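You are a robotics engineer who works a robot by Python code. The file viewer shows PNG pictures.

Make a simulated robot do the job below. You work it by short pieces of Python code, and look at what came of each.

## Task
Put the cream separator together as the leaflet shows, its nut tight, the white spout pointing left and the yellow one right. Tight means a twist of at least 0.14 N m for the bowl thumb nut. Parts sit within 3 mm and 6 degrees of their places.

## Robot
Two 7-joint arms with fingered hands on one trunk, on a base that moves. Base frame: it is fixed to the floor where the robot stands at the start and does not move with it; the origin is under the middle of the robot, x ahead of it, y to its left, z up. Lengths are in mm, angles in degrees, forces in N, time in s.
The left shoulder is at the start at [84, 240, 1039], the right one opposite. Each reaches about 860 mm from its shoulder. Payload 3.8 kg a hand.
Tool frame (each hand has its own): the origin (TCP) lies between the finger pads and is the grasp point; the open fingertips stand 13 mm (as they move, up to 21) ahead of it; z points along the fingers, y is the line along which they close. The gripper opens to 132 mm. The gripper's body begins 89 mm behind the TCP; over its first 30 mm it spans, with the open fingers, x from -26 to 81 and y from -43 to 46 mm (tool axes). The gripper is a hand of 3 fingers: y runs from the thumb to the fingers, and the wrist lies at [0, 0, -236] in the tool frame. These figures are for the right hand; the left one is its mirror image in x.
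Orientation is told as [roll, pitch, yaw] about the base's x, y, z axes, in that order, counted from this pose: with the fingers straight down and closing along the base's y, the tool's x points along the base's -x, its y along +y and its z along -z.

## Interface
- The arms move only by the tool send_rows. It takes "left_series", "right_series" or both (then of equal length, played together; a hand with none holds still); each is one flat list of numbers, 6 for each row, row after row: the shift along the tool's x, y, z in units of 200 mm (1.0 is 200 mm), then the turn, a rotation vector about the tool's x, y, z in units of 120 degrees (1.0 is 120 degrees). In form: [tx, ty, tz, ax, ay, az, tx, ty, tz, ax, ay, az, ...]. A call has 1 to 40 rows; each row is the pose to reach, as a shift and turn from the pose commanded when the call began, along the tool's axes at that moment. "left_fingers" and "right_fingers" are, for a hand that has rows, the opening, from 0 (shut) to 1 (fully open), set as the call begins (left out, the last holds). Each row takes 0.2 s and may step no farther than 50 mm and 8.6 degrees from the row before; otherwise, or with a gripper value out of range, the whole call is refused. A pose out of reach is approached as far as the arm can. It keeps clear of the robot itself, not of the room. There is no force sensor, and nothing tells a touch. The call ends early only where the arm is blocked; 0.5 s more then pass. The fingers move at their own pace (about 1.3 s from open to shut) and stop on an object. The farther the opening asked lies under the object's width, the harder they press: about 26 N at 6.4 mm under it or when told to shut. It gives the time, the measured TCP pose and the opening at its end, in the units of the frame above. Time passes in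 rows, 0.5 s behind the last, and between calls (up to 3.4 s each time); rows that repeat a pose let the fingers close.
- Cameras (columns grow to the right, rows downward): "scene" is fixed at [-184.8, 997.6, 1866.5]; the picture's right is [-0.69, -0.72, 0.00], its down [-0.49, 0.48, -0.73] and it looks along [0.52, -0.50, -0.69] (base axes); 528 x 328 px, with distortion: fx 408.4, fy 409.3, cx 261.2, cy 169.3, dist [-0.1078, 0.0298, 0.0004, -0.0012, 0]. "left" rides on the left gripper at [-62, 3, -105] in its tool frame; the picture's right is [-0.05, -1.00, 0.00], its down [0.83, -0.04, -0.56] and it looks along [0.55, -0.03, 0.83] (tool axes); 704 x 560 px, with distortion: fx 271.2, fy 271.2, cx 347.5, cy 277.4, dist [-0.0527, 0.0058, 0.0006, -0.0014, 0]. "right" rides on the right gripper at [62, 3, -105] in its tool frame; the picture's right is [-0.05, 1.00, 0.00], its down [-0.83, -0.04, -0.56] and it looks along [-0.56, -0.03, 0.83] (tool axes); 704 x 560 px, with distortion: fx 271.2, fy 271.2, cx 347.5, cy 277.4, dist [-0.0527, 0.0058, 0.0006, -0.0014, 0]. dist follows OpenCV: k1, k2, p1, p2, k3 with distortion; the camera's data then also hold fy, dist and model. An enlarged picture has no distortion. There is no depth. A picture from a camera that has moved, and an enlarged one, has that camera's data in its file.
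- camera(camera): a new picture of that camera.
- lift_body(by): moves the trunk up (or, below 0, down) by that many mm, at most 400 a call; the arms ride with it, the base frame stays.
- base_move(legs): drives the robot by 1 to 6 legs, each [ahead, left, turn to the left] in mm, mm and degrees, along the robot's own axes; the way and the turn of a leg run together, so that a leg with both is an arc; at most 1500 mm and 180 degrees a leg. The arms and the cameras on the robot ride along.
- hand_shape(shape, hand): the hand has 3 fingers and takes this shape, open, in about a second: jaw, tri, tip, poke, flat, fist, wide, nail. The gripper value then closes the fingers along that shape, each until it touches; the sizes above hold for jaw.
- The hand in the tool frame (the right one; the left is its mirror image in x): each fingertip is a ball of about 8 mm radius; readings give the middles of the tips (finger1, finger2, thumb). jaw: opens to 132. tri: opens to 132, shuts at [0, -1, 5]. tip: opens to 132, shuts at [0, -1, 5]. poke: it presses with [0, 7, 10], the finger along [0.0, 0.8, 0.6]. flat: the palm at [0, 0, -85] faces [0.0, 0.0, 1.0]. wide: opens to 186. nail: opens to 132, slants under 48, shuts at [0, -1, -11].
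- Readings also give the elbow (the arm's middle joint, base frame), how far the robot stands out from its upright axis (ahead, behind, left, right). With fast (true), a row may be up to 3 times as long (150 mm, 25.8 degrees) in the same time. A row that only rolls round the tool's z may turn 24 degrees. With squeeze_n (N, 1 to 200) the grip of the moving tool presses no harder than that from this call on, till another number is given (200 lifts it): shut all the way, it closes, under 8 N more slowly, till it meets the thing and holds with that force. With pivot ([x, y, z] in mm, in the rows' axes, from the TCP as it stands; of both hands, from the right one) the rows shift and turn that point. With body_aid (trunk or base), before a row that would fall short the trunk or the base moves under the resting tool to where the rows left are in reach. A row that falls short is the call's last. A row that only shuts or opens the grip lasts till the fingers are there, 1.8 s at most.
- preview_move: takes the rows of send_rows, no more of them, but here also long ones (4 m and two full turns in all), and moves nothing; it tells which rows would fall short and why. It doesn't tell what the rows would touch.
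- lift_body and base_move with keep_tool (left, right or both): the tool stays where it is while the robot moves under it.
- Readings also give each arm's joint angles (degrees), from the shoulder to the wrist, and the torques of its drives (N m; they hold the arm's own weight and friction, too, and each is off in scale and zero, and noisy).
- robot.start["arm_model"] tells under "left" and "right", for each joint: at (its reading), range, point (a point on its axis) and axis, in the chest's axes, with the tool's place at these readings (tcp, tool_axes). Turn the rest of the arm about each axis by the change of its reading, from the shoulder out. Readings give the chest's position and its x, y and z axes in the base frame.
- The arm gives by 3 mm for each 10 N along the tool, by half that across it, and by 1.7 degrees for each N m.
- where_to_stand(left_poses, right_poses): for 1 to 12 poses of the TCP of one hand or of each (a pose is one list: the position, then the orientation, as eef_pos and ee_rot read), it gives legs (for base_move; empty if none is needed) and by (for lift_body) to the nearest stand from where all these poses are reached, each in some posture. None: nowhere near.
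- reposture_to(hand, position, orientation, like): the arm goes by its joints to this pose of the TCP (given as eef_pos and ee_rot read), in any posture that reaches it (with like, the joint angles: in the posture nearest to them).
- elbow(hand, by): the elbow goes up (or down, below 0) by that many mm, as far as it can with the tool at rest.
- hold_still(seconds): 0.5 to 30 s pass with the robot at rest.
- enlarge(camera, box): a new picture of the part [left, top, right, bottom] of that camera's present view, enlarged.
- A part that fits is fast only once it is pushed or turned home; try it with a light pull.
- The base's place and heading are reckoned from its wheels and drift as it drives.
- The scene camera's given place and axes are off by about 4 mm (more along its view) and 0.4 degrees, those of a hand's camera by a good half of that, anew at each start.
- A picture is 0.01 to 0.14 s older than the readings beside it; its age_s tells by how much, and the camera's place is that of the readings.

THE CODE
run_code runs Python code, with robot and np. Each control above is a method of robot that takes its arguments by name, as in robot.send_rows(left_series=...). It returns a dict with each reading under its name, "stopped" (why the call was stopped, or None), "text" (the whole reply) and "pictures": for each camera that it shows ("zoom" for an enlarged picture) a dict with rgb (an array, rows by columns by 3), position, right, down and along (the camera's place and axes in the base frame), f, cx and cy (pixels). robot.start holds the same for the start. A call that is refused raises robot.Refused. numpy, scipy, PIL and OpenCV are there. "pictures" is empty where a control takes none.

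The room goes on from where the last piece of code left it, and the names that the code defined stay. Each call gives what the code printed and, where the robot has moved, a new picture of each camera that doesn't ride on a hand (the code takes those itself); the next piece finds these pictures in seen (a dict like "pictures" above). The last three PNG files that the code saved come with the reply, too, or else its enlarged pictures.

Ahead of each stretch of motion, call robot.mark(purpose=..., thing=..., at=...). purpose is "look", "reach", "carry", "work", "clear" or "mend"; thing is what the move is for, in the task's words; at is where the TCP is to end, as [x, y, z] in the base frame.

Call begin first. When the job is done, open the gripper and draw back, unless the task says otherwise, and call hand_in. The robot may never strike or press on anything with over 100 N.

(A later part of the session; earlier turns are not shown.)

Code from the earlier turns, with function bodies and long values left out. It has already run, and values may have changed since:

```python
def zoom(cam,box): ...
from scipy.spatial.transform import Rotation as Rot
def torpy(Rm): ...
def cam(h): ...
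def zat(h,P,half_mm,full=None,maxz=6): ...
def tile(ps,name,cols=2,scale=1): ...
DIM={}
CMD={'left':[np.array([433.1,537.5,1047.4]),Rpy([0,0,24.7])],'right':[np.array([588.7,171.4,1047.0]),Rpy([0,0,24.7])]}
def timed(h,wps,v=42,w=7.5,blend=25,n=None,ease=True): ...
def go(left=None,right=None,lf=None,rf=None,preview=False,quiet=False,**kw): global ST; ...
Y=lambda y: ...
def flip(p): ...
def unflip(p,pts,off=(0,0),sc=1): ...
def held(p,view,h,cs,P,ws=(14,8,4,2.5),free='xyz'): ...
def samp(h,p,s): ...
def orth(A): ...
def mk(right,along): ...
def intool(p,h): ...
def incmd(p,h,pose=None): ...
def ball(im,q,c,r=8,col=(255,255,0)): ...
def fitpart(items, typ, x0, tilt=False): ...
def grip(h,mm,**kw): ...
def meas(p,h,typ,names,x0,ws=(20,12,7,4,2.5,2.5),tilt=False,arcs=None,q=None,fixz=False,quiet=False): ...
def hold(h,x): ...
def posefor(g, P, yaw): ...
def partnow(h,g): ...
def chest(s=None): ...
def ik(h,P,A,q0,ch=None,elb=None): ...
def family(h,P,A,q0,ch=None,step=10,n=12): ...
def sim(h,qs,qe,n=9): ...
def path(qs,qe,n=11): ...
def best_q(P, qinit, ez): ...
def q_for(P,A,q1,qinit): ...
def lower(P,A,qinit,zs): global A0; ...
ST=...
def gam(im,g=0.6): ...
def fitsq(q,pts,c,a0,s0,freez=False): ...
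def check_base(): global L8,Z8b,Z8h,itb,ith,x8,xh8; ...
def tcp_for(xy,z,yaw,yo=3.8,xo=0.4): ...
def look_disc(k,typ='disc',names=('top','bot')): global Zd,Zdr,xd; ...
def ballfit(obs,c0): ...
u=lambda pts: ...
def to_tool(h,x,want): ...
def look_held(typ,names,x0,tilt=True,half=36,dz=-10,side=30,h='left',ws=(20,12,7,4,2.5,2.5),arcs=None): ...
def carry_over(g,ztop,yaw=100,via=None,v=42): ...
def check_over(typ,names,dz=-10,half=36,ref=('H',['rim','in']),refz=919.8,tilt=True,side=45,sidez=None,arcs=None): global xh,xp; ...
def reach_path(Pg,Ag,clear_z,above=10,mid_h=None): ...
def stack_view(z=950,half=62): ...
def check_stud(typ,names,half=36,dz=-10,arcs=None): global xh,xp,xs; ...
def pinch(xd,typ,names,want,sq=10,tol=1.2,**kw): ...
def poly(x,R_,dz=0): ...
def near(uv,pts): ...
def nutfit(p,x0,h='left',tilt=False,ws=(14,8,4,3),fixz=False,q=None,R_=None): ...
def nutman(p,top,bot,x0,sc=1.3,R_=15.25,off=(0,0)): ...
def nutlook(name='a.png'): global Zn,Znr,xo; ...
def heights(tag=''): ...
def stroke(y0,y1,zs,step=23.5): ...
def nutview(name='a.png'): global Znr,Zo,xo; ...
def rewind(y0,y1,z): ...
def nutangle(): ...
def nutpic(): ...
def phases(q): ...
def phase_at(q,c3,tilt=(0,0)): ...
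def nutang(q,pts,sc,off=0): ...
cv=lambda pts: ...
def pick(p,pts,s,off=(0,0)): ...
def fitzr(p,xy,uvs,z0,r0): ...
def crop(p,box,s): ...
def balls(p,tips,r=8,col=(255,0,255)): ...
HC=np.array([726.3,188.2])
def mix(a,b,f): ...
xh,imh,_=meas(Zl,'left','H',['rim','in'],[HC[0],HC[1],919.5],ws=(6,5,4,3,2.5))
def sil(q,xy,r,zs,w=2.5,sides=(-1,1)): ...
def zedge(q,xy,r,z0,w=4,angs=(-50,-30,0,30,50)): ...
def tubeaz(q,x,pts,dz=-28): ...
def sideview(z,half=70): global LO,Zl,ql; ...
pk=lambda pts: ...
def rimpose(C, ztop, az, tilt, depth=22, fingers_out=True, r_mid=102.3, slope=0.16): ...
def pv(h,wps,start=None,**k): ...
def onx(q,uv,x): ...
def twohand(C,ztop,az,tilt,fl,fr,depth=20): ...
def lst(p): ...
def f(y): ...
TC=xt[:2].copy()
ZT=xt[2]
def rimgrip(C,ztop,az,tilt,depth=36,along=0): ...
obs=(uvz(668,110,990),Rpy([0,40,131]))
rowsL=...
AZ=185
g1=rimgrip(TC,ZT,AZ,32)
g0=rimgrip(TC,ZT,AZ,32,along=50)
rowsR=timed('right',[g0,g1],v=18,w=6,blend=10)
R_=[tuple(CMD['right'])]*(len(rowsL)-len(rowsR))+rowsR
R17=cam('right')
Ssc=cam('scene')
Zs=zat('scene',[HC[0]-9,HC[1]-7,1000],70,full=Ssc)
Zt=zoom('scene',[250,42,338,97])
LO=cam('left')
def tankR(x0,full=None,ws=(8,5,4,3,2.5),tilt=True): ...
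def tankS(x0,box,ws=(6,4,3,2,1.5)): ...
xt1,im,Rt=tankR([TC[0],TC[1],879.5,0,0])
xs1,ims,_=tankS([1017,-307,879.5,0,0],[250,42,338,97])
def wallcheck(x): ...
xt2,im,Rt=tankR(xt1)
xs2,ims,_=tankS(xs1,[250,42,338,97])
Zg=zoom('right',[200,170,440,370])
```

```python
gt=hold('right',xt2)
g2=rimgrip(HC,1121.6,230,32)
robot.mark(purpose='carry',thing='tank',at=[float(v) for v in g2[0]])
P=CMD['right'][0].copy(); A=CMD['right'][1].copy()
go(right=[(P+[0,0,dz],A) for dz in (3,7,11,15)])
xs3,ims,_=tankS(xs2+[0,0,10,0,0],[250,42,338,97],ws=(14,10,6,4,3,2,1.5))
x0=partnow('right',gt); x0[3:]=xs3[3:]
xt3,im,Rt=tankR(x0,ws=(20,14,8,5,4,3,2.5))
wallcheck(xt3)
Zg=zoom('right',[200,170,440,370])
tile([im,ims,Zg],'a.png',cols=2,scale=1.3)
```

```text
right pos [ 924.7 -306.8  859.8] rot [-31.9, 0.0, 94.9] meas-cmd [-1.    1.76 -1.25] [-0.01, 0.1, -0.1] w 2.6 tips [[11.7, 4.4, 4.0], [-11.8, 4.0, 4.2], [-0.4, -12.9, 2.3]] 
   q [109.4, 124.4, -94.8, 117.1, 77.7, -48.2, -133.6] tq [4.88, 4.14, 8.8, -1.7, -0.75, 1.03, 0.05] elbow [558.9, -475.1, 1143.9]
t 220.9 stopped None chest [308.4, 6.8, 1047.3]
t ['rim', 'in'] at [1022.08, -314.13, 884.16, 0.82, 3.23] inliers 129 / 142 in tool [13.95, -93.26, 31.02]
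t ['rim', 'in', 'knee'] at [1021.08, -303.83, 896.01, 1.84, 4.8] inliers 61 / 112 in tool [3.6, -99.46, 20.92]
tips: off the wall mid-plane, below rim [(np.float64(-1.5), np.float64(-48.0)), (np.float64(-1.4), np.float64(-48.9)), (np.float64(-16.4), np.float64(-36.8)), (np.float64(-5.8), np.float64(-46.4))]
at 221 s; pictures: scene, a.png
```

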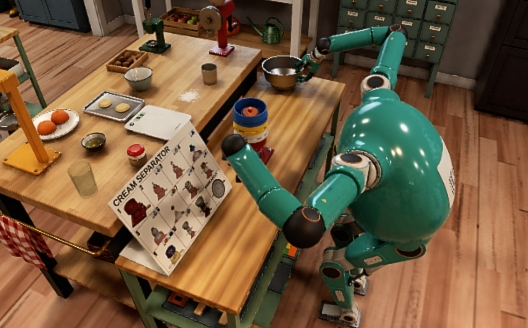

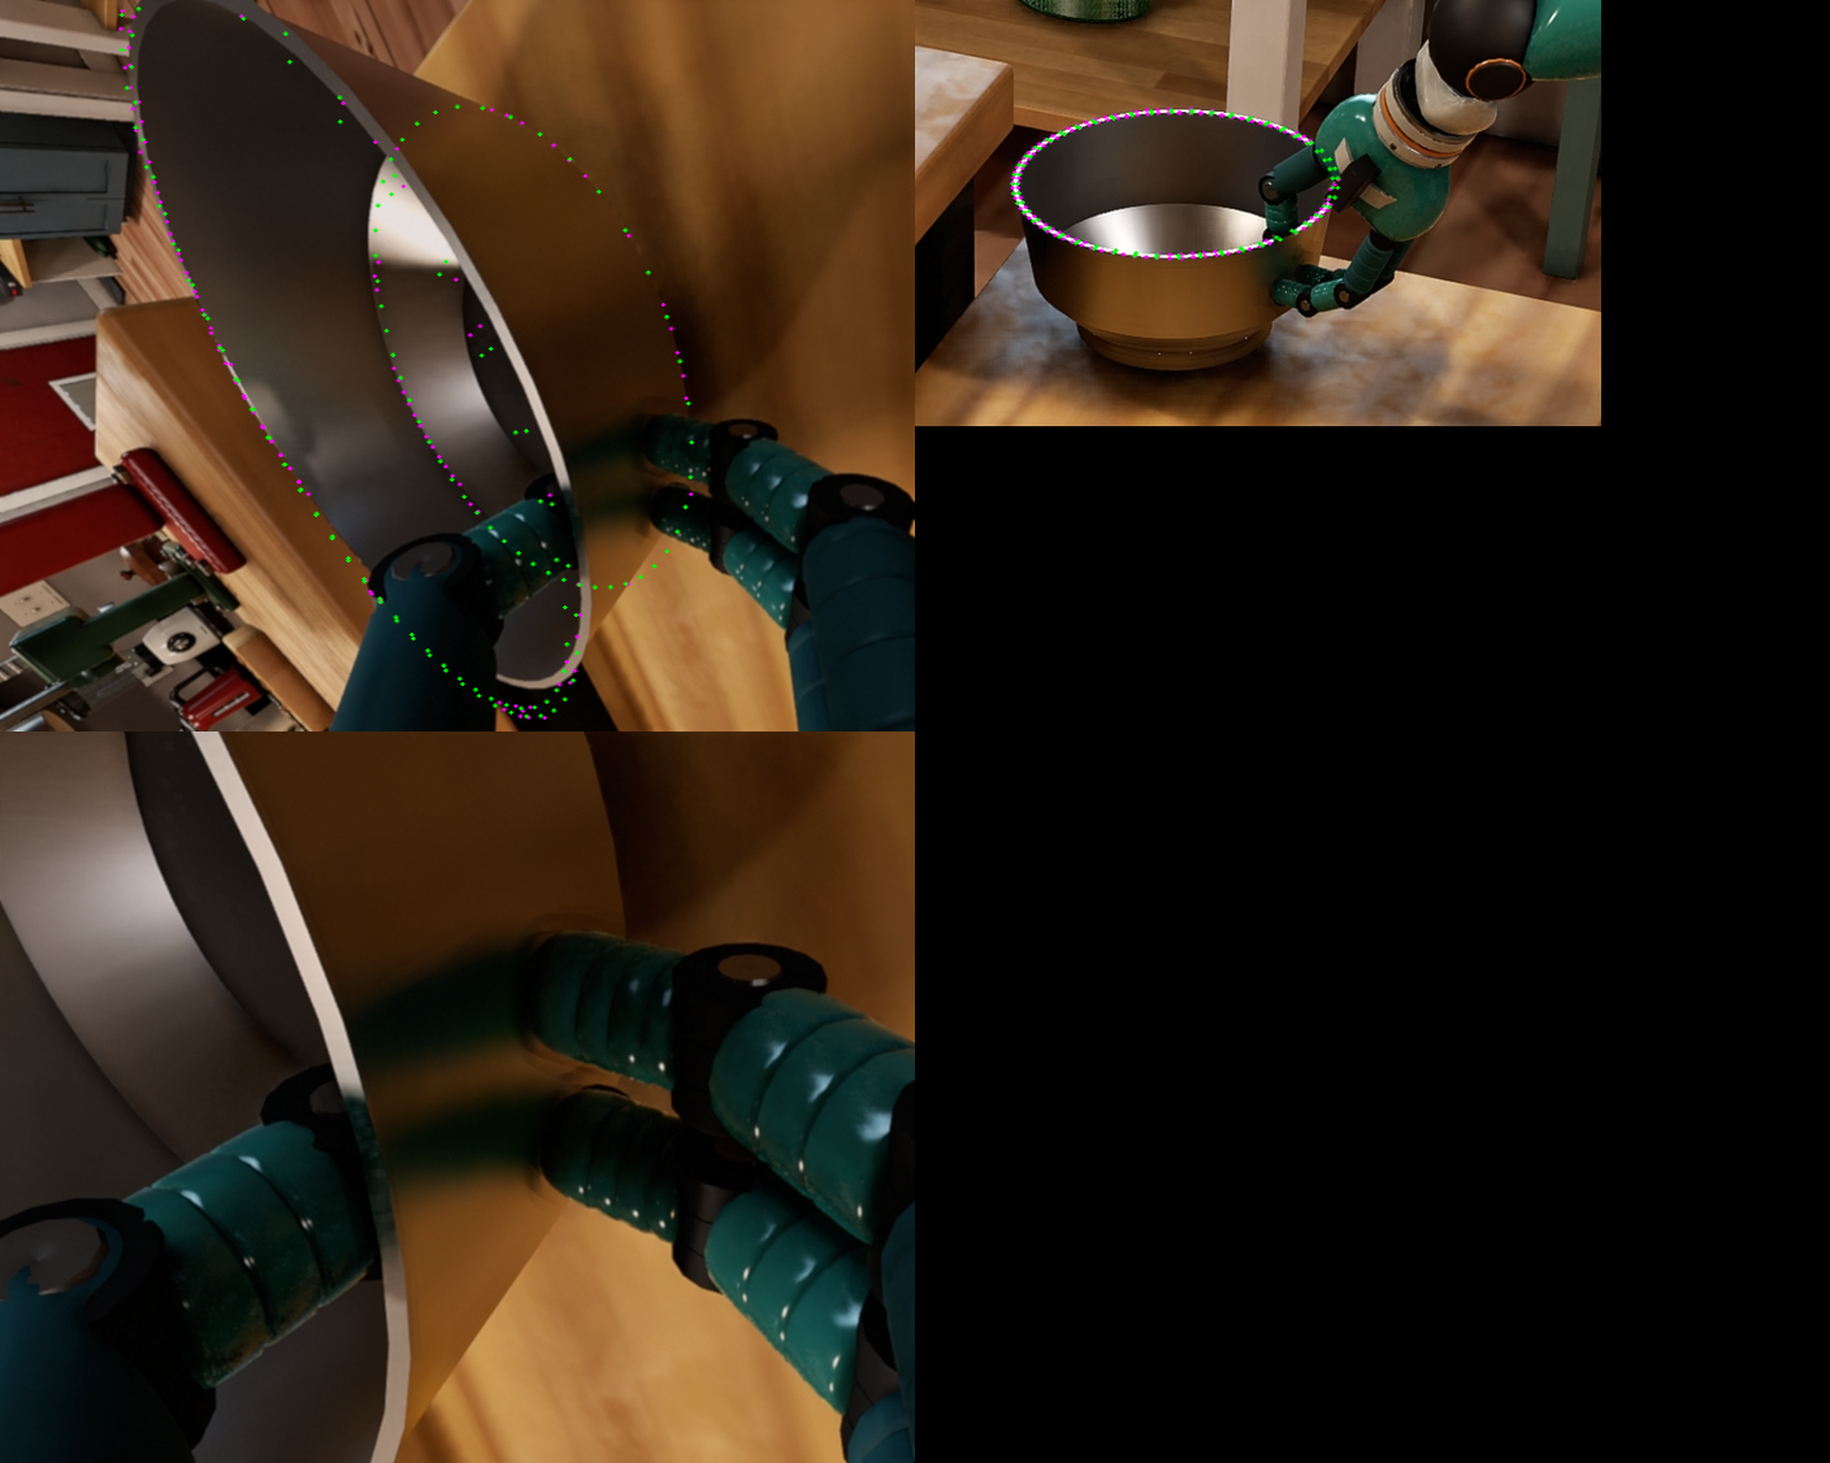

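```python
x0=xt2+(xs3-xs2)
xt3,im,Rt=tankR(x0,ws=(8,5,4,3,2.5))
wallcheck(xt3); print(xt3-xt2,xs3-xs2)
tile([im],'a.png',cols=1,scale=1.3)
```

```text
t ['rim', 'in', 'knee'] at [1025.37, -303.29, 890.78, 0.81, 2.45] inliers 146 / 189 in tool [3.44, -100.35, 27.65]
tips: off the wall mid-plane, below rim [(np.float64(3.5), np.float64(-39.5)), (np.float64(3.8), np.float64(-39.8)), (np.float64(-11.6), np.float64(-28.5)), (np.float64(-0.7), np.float64(-37.8))]
[ 1.93 -1.96  9.75  0.49  2.95] [ 1.75 -1.56  8.54  0.85  3.22]
at 221 s; pictures: a.png
```

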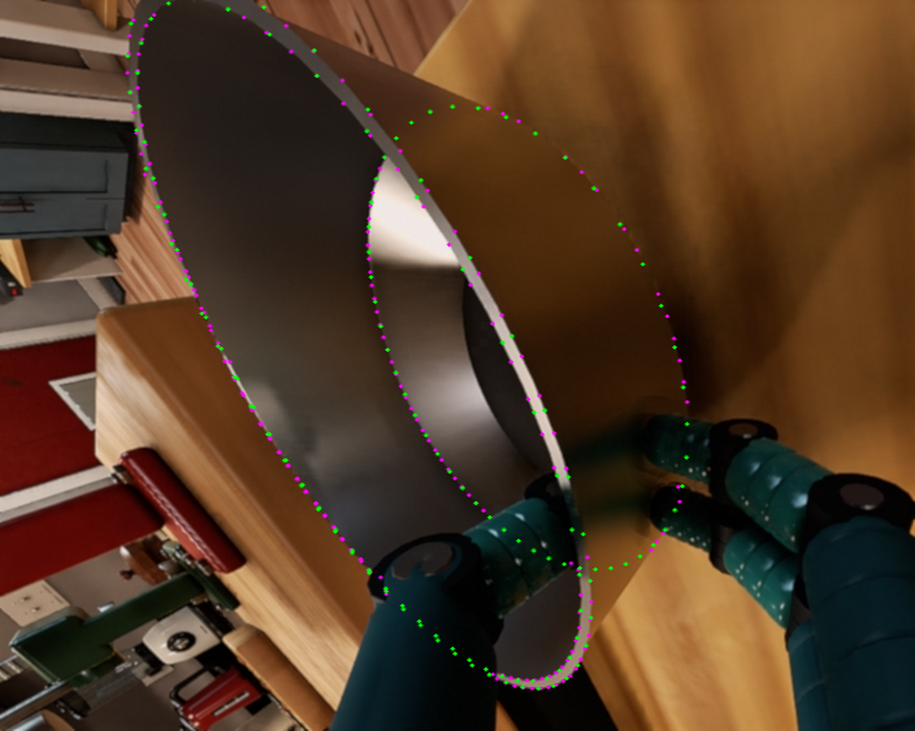

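```python
xt3c=xt3.copy(); xt3c[3:]-= [0.3,-0.4]*np.array([1,1])   # hand-camera fit read this much tilt with the tank standing on the bench
gt=hold('right',xt3c)
def tankpose(g,P,az,tilt0=35):
    e=np.array([np.cos(np.radians(az)),np.sin(np.radians(az)),0]); t=np.cross([0,0,1.],e)
    A=Rot.from_rotvec(t*np.radians(tilt0)).as_matrix()@Y(az-90)
    a=A@g[1]; v=np.cross(a,[0,0,1.]); A=Rot.from_rotvec(v/max(np.linalg.norm(v),1e-9)*np.arcsin(np.linalg.norm(v))).as_matrix()@A
    return np.array(P,float)-A@g[0],A
p1=tankpose(gt,xt3[:3]+[-4,2,32],185)
rows=timed('right',[p1],v=10,w=2); print(len(rows))
go(right=rows)
x0=partnow('right',gt); x0[3:]+=[0.3,-0.4]
xt4,im,Rt=tankR(x0,ws=(10,8,5,4,3,2.5)); wallcheck(xt4)
xs4,ims,_=tankS(xs3+(xt4-xt3),[250,36,338,91],ws=(8,6,4,3,2,1.5))
print('predicted',x0)
tile([im,ims],'a.png',cols=2,scale=1.3)
```

```text
5
right pos [ 921.5 -306.2  886.5] rot [-34.5, 0.8, 94.9] meas-cmd [-1.8   0.68 -1.68] [-0.07, 0.29, -0.11] w 2.6 tips [[11.7, 4.4, 4.0], [-11.8, 4.0, 4.2], [-0.4, -12.9, 2.3]] 
   q [110.0, 126.9, -91.4, 119.6, 76.8, -50.5, -132.9] tq [4.77, 3.07, 8.73, -1.99, -0.74, 1.12, 0.02] elbow [548.7, -480.8, 1145.4]
t 222.3 stopped None chest [308.4, 6.8, 1047.3]
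t ['rim', 'in', 'knee'] at [1021.34, -301.51, 922.72, 0.36, -0.39] inliers 172 / 192 in tool [3.65, -100.27, 27.67]
tips: off the wall mid-plane, below rim [(np.float64(3.5), np.float64(-39.4)), (np.float64(3.8), np.float64(-39.8)), (np.float64(-11.7), np.float64(-28.5)), (np.float64(-0.8), np.float64(-37.7))]
t ['rim', 'in'] at [1017.68, -313.21, 916.85, 0.23, 0.03] inliers 140 / 142 in tool [14.91, -93.0, 29.95]
predicted [1021.37 -301.29  922.78    0.3    -0.4 ]
at 222 s; pictures: scene, a.png
```

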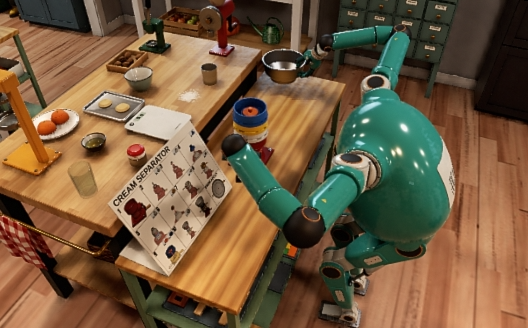

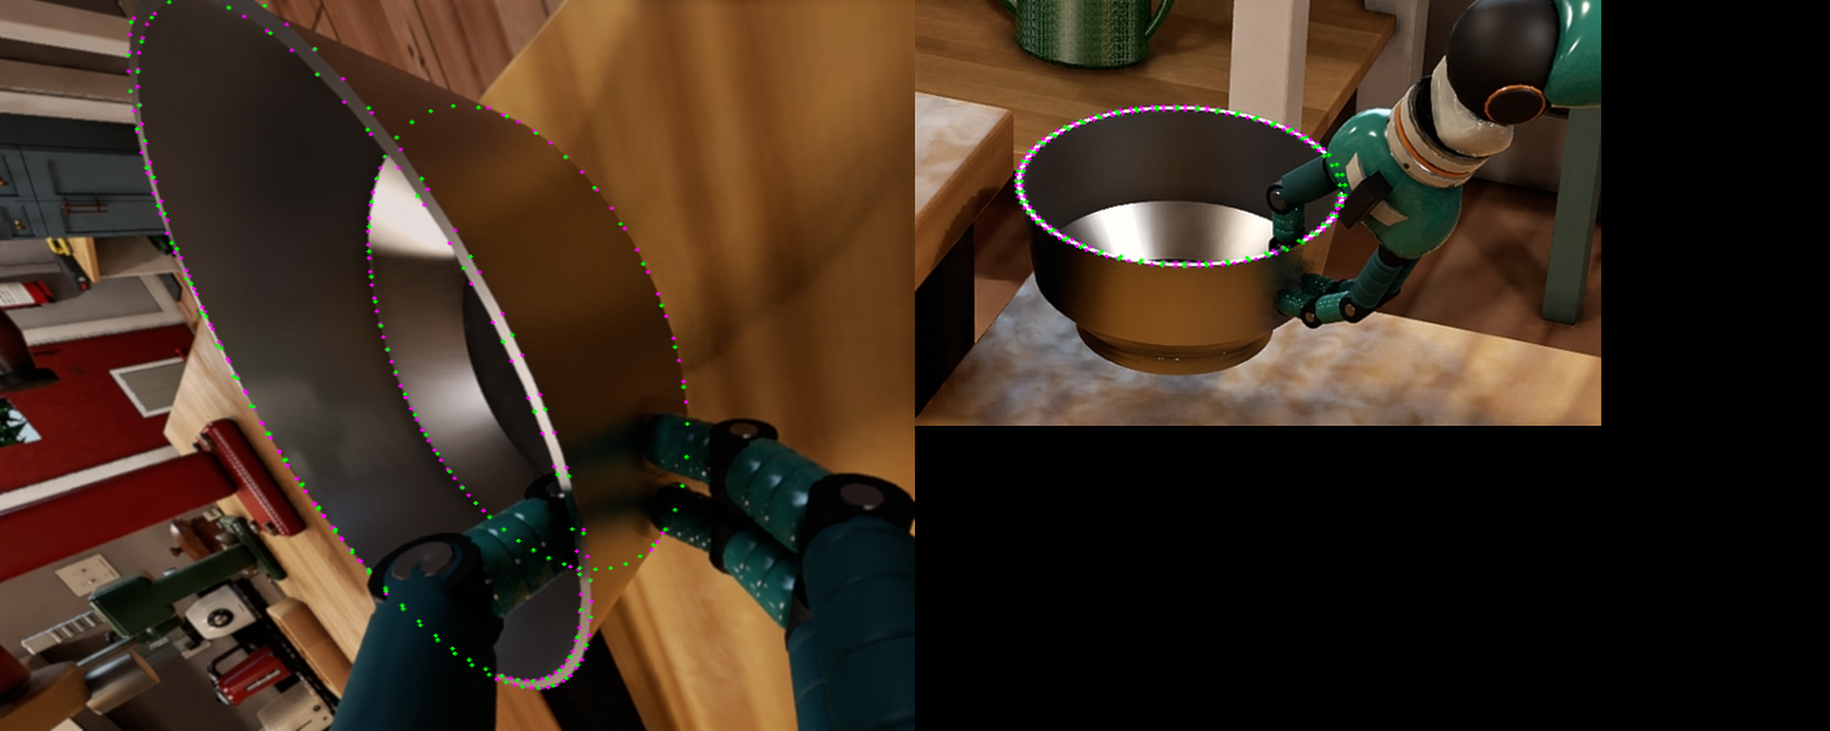

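```python
xt4c=xt4.copy(); xt4c[3:]=[0.15,0.0]
gt=hold('right',xt4c)
C0=xt4[:3].copy(); HT=np.array([726.4,188.8]); AZ2=228
def tankrows(g,pts,n):
    # smooth path of the tank's rim centre and the grip azimuth
    from scipy.interpolate import PchipInterpolator
    pts=np.array(pts,float); s=np.r_[0,np.cumsum(np.linalg.norm(np.diff(pts[:,:3],axis=0),axis=1))]
    f=PchipInterpolator(s,pts); sp=np.array([min(1,(i+1)/4.5,(n-i)/6) for i in range(n)]); u=np.cumsum(sp)/sp.sum()*s[-1]
    return [tankpose(g,f(x)[:3],f(x)[3]) for x in u],[f(x) for x in u]
pts=[[*C0,185],[*mix(C0[:2],HT,0.06),975,187],[*mix(C0[:2],HT,0.55),1142,208],[*mix(C0[:2],HT,0.85),1154,222],[*HT,1142,AZ2]]
rows,cs=tankrows(gt,pts,26)
for (P,A),c in zip(rows,cs): print(np.round(P).tolist(),np.round(torpy(A)).tolist(),'d',round(np.linalg.norm(c[:2]-HC)),'bottom',round(c[2]-102))
end=tankpose(gt,[*HT,1118],AZ2)
r=go(right=rows+[end],preview=True)
```

```text
[922.0, -304.0, 894.0] [-35.0, 1.0, 95.0] d 568 bottom 827
[918.0, -299.0, 906.0] [-35.0, 1.0, 96.0] d 562 bottom 839
[913.0, -291.0, 923.0] [-35.0, 1.0, 96.0] d 551 bottom 856
[905.0, -279.0, 943.0] [-35.0, 1.0, 97.0] d 535 bottom 875
[894.0, -264.0, 963.0] [-35.0, 1.0, 98.0] d 515 bottom 896
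[883.0, -248.0, 983.0] [-35.0, 1.0, 100.0] d 493 bottom 916
[872.0, -230.0, 1003.0] [-35.0, 1.0, 102.0] d 469 bottom 936
[860.0, -212.0, 1023.0] [-35.0, 1.0, 103.0] d 444 bottom 955
[847.0, -193.0, 1041.0] [-35.0, 1.0, 105.0] d 418 bottom 973
[834.0, -174.0, 1057.0] [-35.0, 1.0, 108.0] d 392 bottom 990
[821.0, -154.0, 1073.0] [-35.0, 1.0, 110.0] d 364 bottom 1005
[808.0, -133.0, 1085.0] [-35.0, 1.0, 112.0] d 336 bottom 1018
[795.0, -113.0, 1096.0] [-35.0, 1.0, 114.0] d 308 bottom 1028
[782.0, -92.0, 1104.0] [-35.0, 1.0, 116.0] d 280 bottom 1036
[769.0, -72.0, 1108.0] [-35.0, 1.0, 118.0] d 252 bottom 1041
[756.0, -51.0, 1111.0] [-35.0, 1.0, 121.0] d 223 bottom 1044
[743.0, -29.0, 1114.0] [-35.0, 1.0, 123.0] d 194 bottom 1047
[730.0, -7.0, 1117.0] [-35.0, 1.0, 126.0] d 164 bottom 1049
[716.0, 16.0, 1118.0] [-35.0, 1.0, 128.0] d 133 bottom 1051
[703.0, 39.0, 1119.0] [-35.0, 1.0, 131.0] d 103 bottom 1052
[690.0, 61.0, 1119.0] [-35.0, 1.0, 133.0] d 73 bottom 1052
[680.0, 80.0, 1117.0] [-35.0, 1.0, 135.0] d 49 bottom 1049
[671.0, 95.0, 1113.0] [-35.0, 1.0, 136.0] d 29 bottom 1046
[665.0, 106.0, 1111.0] [-35.0, 1.0, 137.0] d 14 bottom 1043
[661.0, 114.0, 1109.0] [-35.0, 1.0, 138.0] d 4 bottom 1041
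[658.0, 118.0, 1107.0] [-35.0, 1.0, 138.0] d 1 bottom 1040
27 rows: every row is in reach
right fingertips at the last pose, as now bent (base frame): [[666.0, 110.0, 1078.0], [648.0, 126.0, 1078.0], [666.0, 127.0, 1088.0]]
at 222 s; pictures: scene
```

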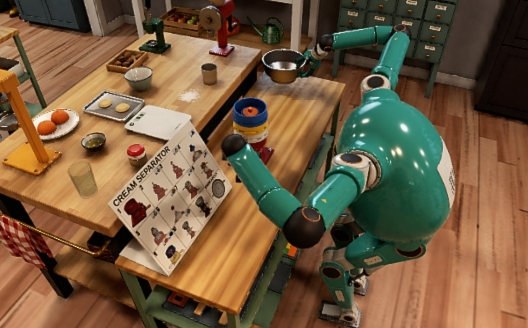

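```python
go(right=rows)
x0=partnow('right',gt); x0[3:]+=[0.3,-0.4]
xt5,im,Rt=tankR(x0,ws=(10,8,5,4,3,2.5)); wallcheck(xt5)
R18=cam('right')
LO=cam('left'); Zl=zat('left',[HC[0],HC[1],1035],70,full=LO); ql=incmd(Zl,'left'); Zl2=zat('left',[HC[0],HC[1],1070],130,full=LO)
tile([R18,flip(Zl),im,flip(Zl2)],'a.png',cols=2,scale=1.3)
```

```text
right pos [ 656.8  119.2 1106.7] rot [-34.7, 0.7, 137.8] meas-cmd [-1.63  1.25 -0.78] [0.08, 0.21, -0.2] w 2.6 tips [[11.7, 4.4, 4.0], [-11.8, 4.0, 4.2], [0.1, -10.5, 2.3]] 
   q [142.6, 63.6, -57.1, 125.7, 99.9, -94.5, -104.7] tq [13.15, 1.62, 6.06, -4.2, -1.45, 0.25, 0.08] elbow [726.8, -220.5, 1221.2]
t 228.0 stopped None chest [308.3, 7.6, 1047.7]
t ['rim', 'in', 'knee'] at [726.94, 188.34, 1141.33, 0.44, 0.22] inliers 138 / 191 in tool [4.35, -99.9, 28.24]
tips: off the wall mid-plane, below rim [(np.float64(3.2), np.float64(-39.1)), (np.float64(3.7), np.float64(-39.6)), (np.float64(-9.7), np.float64(-29.5)), (np.float64(-0.9), np.float64(-37.5))]
at 228 s; pictures: scene, a.png
```

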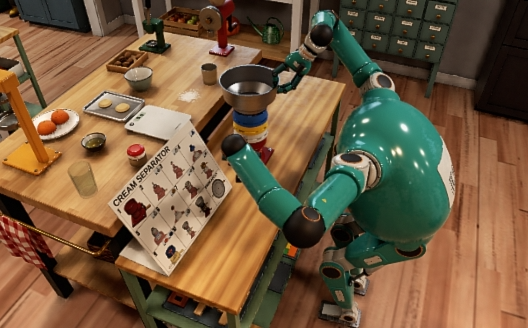

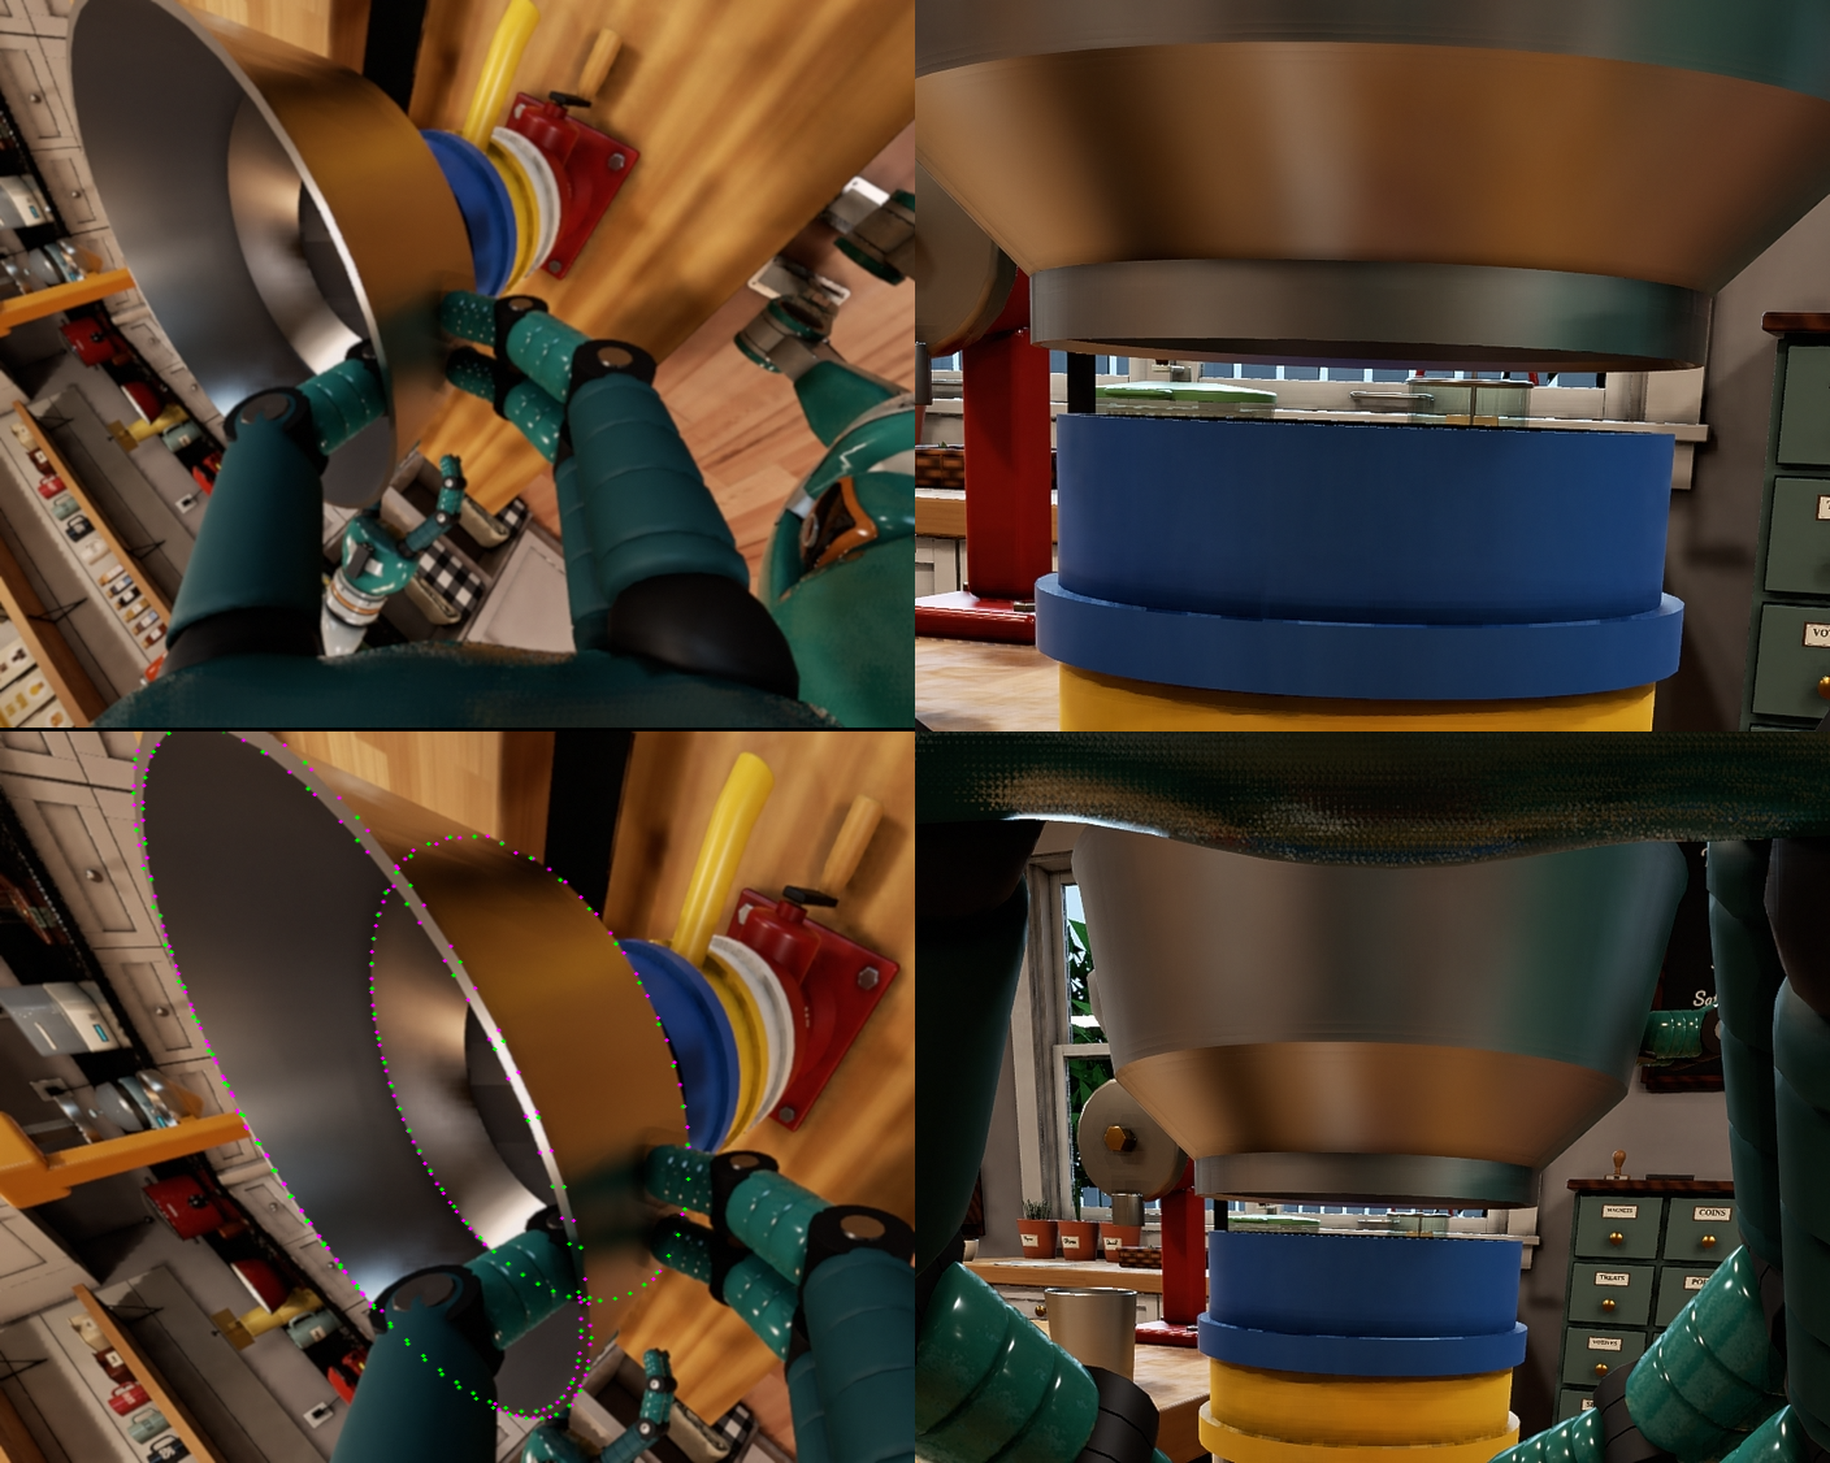

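```python
o,n=sil(ql,xh[:2],60,[1026,1022,1016,1010],w=3); print('chamber wall\n',o)
o,n=sil(ql,xh[:2],65,[993,990,987],w=3); print('chamber skirt\n',o,n)
o,n=sil(ql,xh[:2],65.3,[1051,1048,1045,1042],w=3); print('tank foot\n',o)
print('chamber top',zedge(ql,xh[:2],60,1027,w=2.5,angs=(-60,-30,0,30,60)),'foot bottom',zedge(ql,xh[:2],65.3,1040,w=2.5,angs=(-70,-50,-30,0,30,50,70)),'foot top',zedge(ql,xh[:2],65.3,1053,w=3,angs=(-70,-50,-30,0,30,50,70)))
# right camera: chamber skirt arcs
Zr=zoom('right',[300,80,450,240]); qr=incmd(Zr,'right')
azr=np.degrees(np.arctan2(*(qr['position'][:2]-HC)[::-1])); print('right cam',qr['position'],azr)
ar=[((azr-50)%360,(azr+35)%360)]
DIM['c.wb']=np.array([791.7,60.0]); DIM['c.skt']=np.array([791.7,65.2]); DIM['c.skb']=np.array([779.5,65.2])
xcr,imr,_=meas(Zr,'right','c',['skt','skb','wb'],[727,188.3,996.5],ws=(8,5,4,3,2.5),arcs=ar)
Ssc=cam('scene'); Zs=zat('scene',[HC[0]-9,HC[1]-7,1070],125,full=Ssc)
tile([imr,Zs],'a.png',cols=2,scale=1.3)
```

```text
chamber wall
 [[1026.     59.9    61.8     0.95   60.85]
 [1022.     59.9    61.8     0.95   60.85]
 [1016.     60.05   60.75    0.35   60.4 ]
 [1010.     60.1    61.75    0.82   60.92]]
chamber skirt
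 [[993.    64.65  65.15   0.25  64.9 ]
 [990.    64.7   66.7    1.    65.7 ]
 [987.    64.7   65.05   0.17  64.87]] [0.75 0.66]
tank foot
 [[1051.     64.55   65.65    0.55   65.1 ]
 [1048.     64.55   65.55    0.5    65.05]
 [1045.     64.55   65.55    0.5    65.05]
 [1042.     64.35   65.55    0.6    64.95]]
chamber top [1029.25 1029.05 1029.25 1029.25 1029.25] foot bottom [1041.5  1039.25 1041.95 1038.15 1038.95 1040.1  1041.55] foot top [1053.65 1053.9  1054.2  1054.45 1054.4  1054.25 1053.5 ]
right cam [ 663.42   29.34 1191.26] -111.59465383469787
c ['skt', 'skb', 'wb'] at [727.12, 191.06, 994.71] inliers 46 / 60 in tool [0.35, -18.04, 149.85]
at 228 s; pictures: a.png
```

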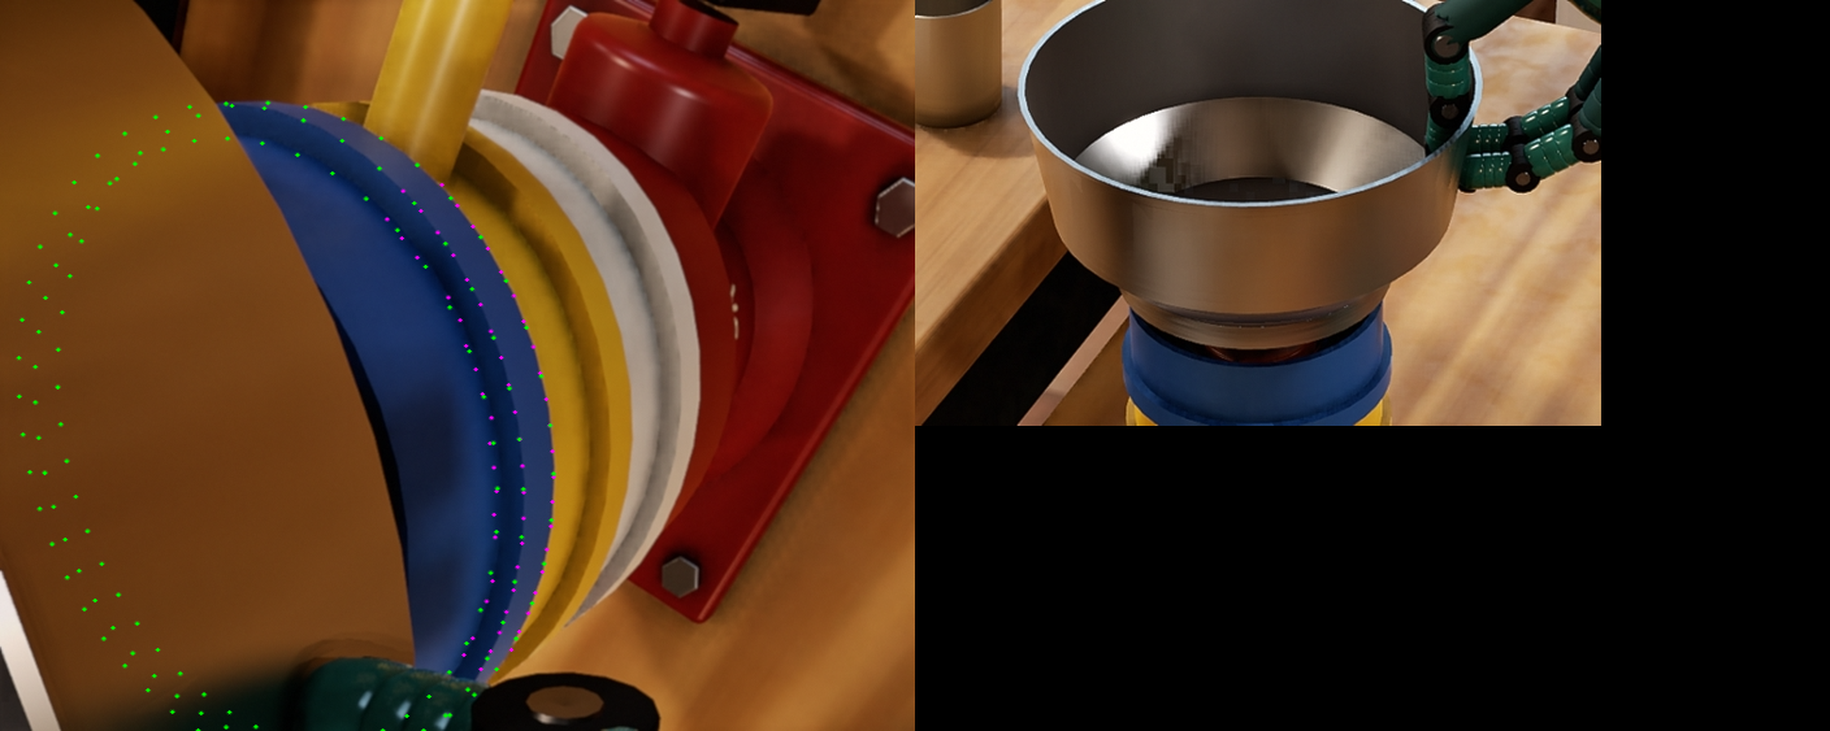

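```python
Zr=zoom('right',[300,80,450,240])
for a0,a1 in ((-55,75),(-75,55)):
    ar={'skb':[((azr+a0)%360,(azr+a1)%360)],'skt':[((azr-40)%360,(azr+40)%360)]}
    xcr,imr,it=meas(Zr,'right','c',['skt','skb'],[727.1,191,994.7],ws=(4,3,2.5,2.5),arcs=ar)
    if a0==-55: keep=imr
# tank: rim only and rim+knee, for the spread of the estimate
for names in (['rim','in'],['rim','in','knee']):
    x,_,_=meas(Rt,'right','t',names,xt5,ws=(3,2.5,2.5,2.5),tilt=True); ft=x[:2]-102*np.radians([x[4],-x[3]]); print('foot',ft)
Zs=zat('scene',[HC[0]-9,HC[1]-7,1085],140,full=Ssc)
x,ims,_=meas(Zs,'right','t',['rim','in'],[718,181,1141,0,0],ws=(14,10,6,4,3,2,1.5),tilt=True,q=Zs)
tile([keep,imr,ims],'a.png',cols=2,scale=1.3)
```

```text
c ['skt', 'skb'] at [726.93, 190.57, 995.71] inliers 50 / 52 in tool [0.55, -18.2, 148.75]
c ['skt', 'skb'] at [727.02, 190.79, 995.2] inliers 47 / 48 in tool [0.45, -18.1, 149.29]
t ['rim', 'in'] at [726.99, 188.38, 1141.24, 0.4, 0.2] inliers 103 / 129 in tool [4.35, -99.9, 28.35]
foot [726.63 189.09]
t ['rim', 'in', 'knee'] at [726.96, 188.35, 1141.32, 0.44, 0.22] inliers 137 / 192 in tool [4.35, -99.9, 28.26]
foot [726.56 189.14]
t ['rim', 'in'] at [723.81, 178.52, 1136.59, 0.51, 0.59] inliers 155 / 157 in tool [8.51, -89.44, 26.83]
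at 228 s; pictures: a.png
```

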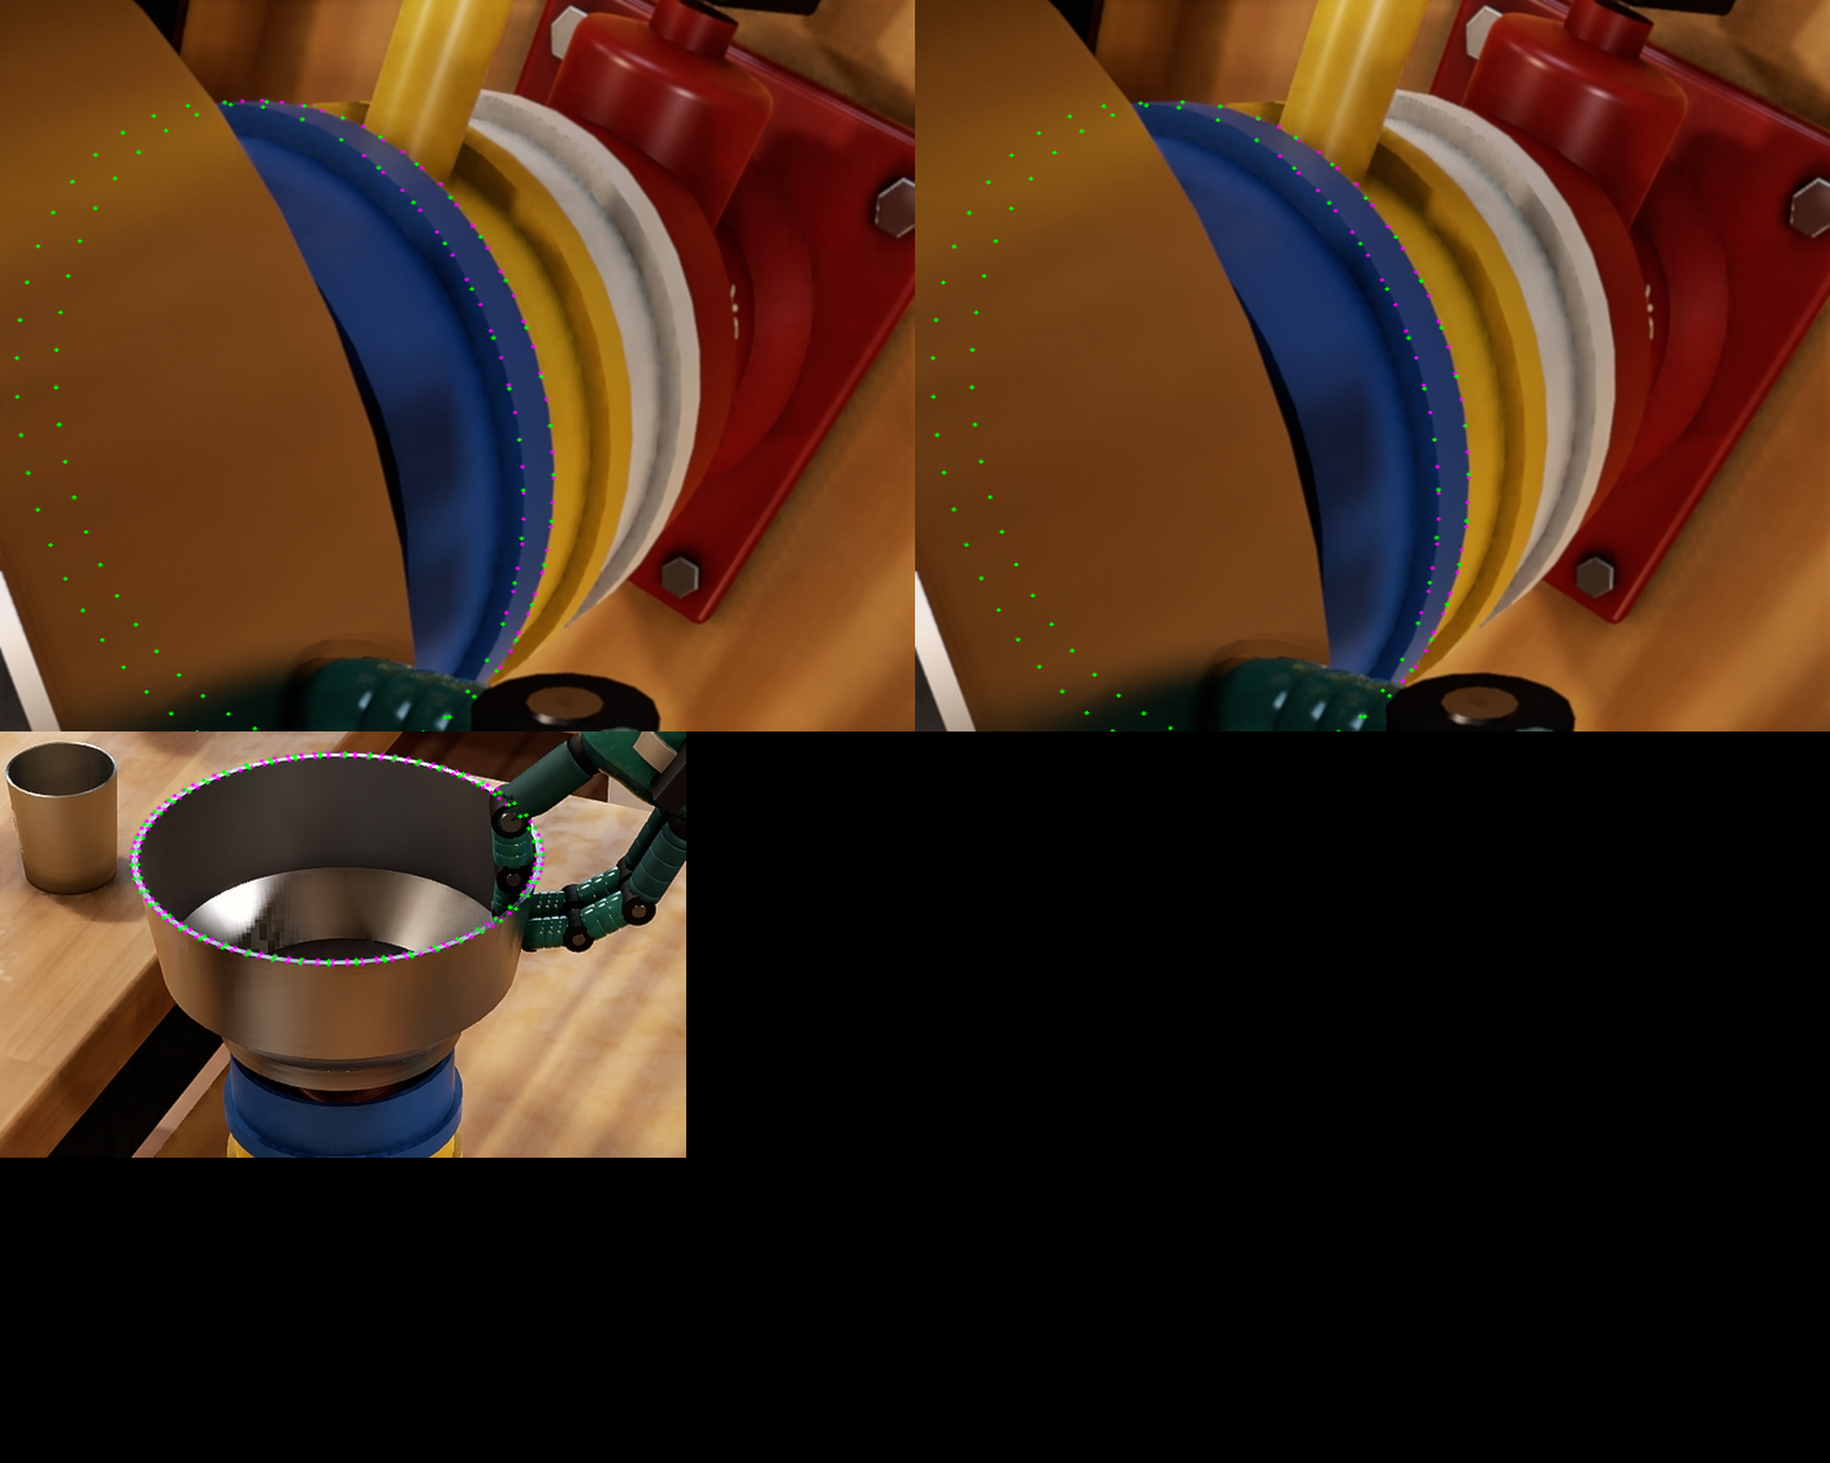

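```python
P=CMD['right'][0].copy()+[-0.3,0.0,0]; A=CMD['right'][1].copy()
go(right=[(P+[0,0,-dz],A) for dz in (2,6,10,13,15)])
def footcheck(zb):
    global LO,Zl,ql
    LO=cam('left'); Zl=zat('left',[HC[0],HC[1],1025],70,full=LO); ql=incmd(Zl,'left')
    o,n=sil(ql,xh[:2],65,[993,987],w=1.4); print('chamber skirt\n',o)
    o,n=sil(ql,xh[:2],65.3,[zb+9,zb+6,zb+3],w=2.5); print('tank foot\n',o)
    print('foot bottom',zedge(ql,xh[:2],65.3,zb,w=3.5,angs=(-70,-50,-30,0,30,50,70)),'foot top',zedge(ql,xh[:2],65.3,zb+12.5,w=3.5,angs=(-70,-50,-30,0,30,50,70)))
    print('chamber skirt bottom',zedge(ql,xh[:2],65,984,w=2.5,angs=(-60,-30,0,30,60)))
footcheck(1026.5)
x0=partnow('right',gt); x0[3:]+=[0.3,0.2]
xt6,im,Rt=tankR(x0,ws=(10,8,5,4,3,2.5))
tile([flip(Zl),im],'a.png',cols=2,scale=1.3)
```

```text
right pos [ 659.2  119.4 1092.5] rot [-34.6, 0.7, 137.7] meas-cmd [1.07 1.45 0.02] [0.0, 0.27, -0.3] w 2.6 tips [[11.7, 4.4, 4.0], [-11.8, 4.0, 4.2], [0.1, -10.5, 2.3]] 
   q [141.1, 63.9, -57.5, 127.8, 98.5, -93.5, -103.5] tq [12.93, 1.51, 6.75, -4.11, -1.31, 0.28, 0.05] elbow [728.6, -219.1, 1216.6]
t 229.3 stopped None chest [308.2, 7.8, 1047.7]
chamber skirt
 [[993.    64.95  64.7   -0.12  64.82]
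 [987.    65.    64.75  -0.12  64.87]]
tank foot
 [[1035.5    64.55   65.35    0.4    64.95]
 [1032.5    64.55   65.35    0.4    64.95]
 [1029.5    66.     65.4    -0.3    65.7 ]]
foot bottom [1027.45 1027.8  1028.05 1028.4  1028.45 1028.4  1028.35] foot top [1039.55 1039.95 1040.15 1040.5  1040.5  1040.35 1040.1 ]
chamber skirt bottom [985.   984.9  982.15 985.2  985.35]
t ['rim', 'in', 'knee'] at [726.57, 188.47, 1126.34, 0.48, 0.26] inliers 141 / 191 in tool [4.21, -99.94, 28.26]
at 229 s; pictures: scene, a.png
```

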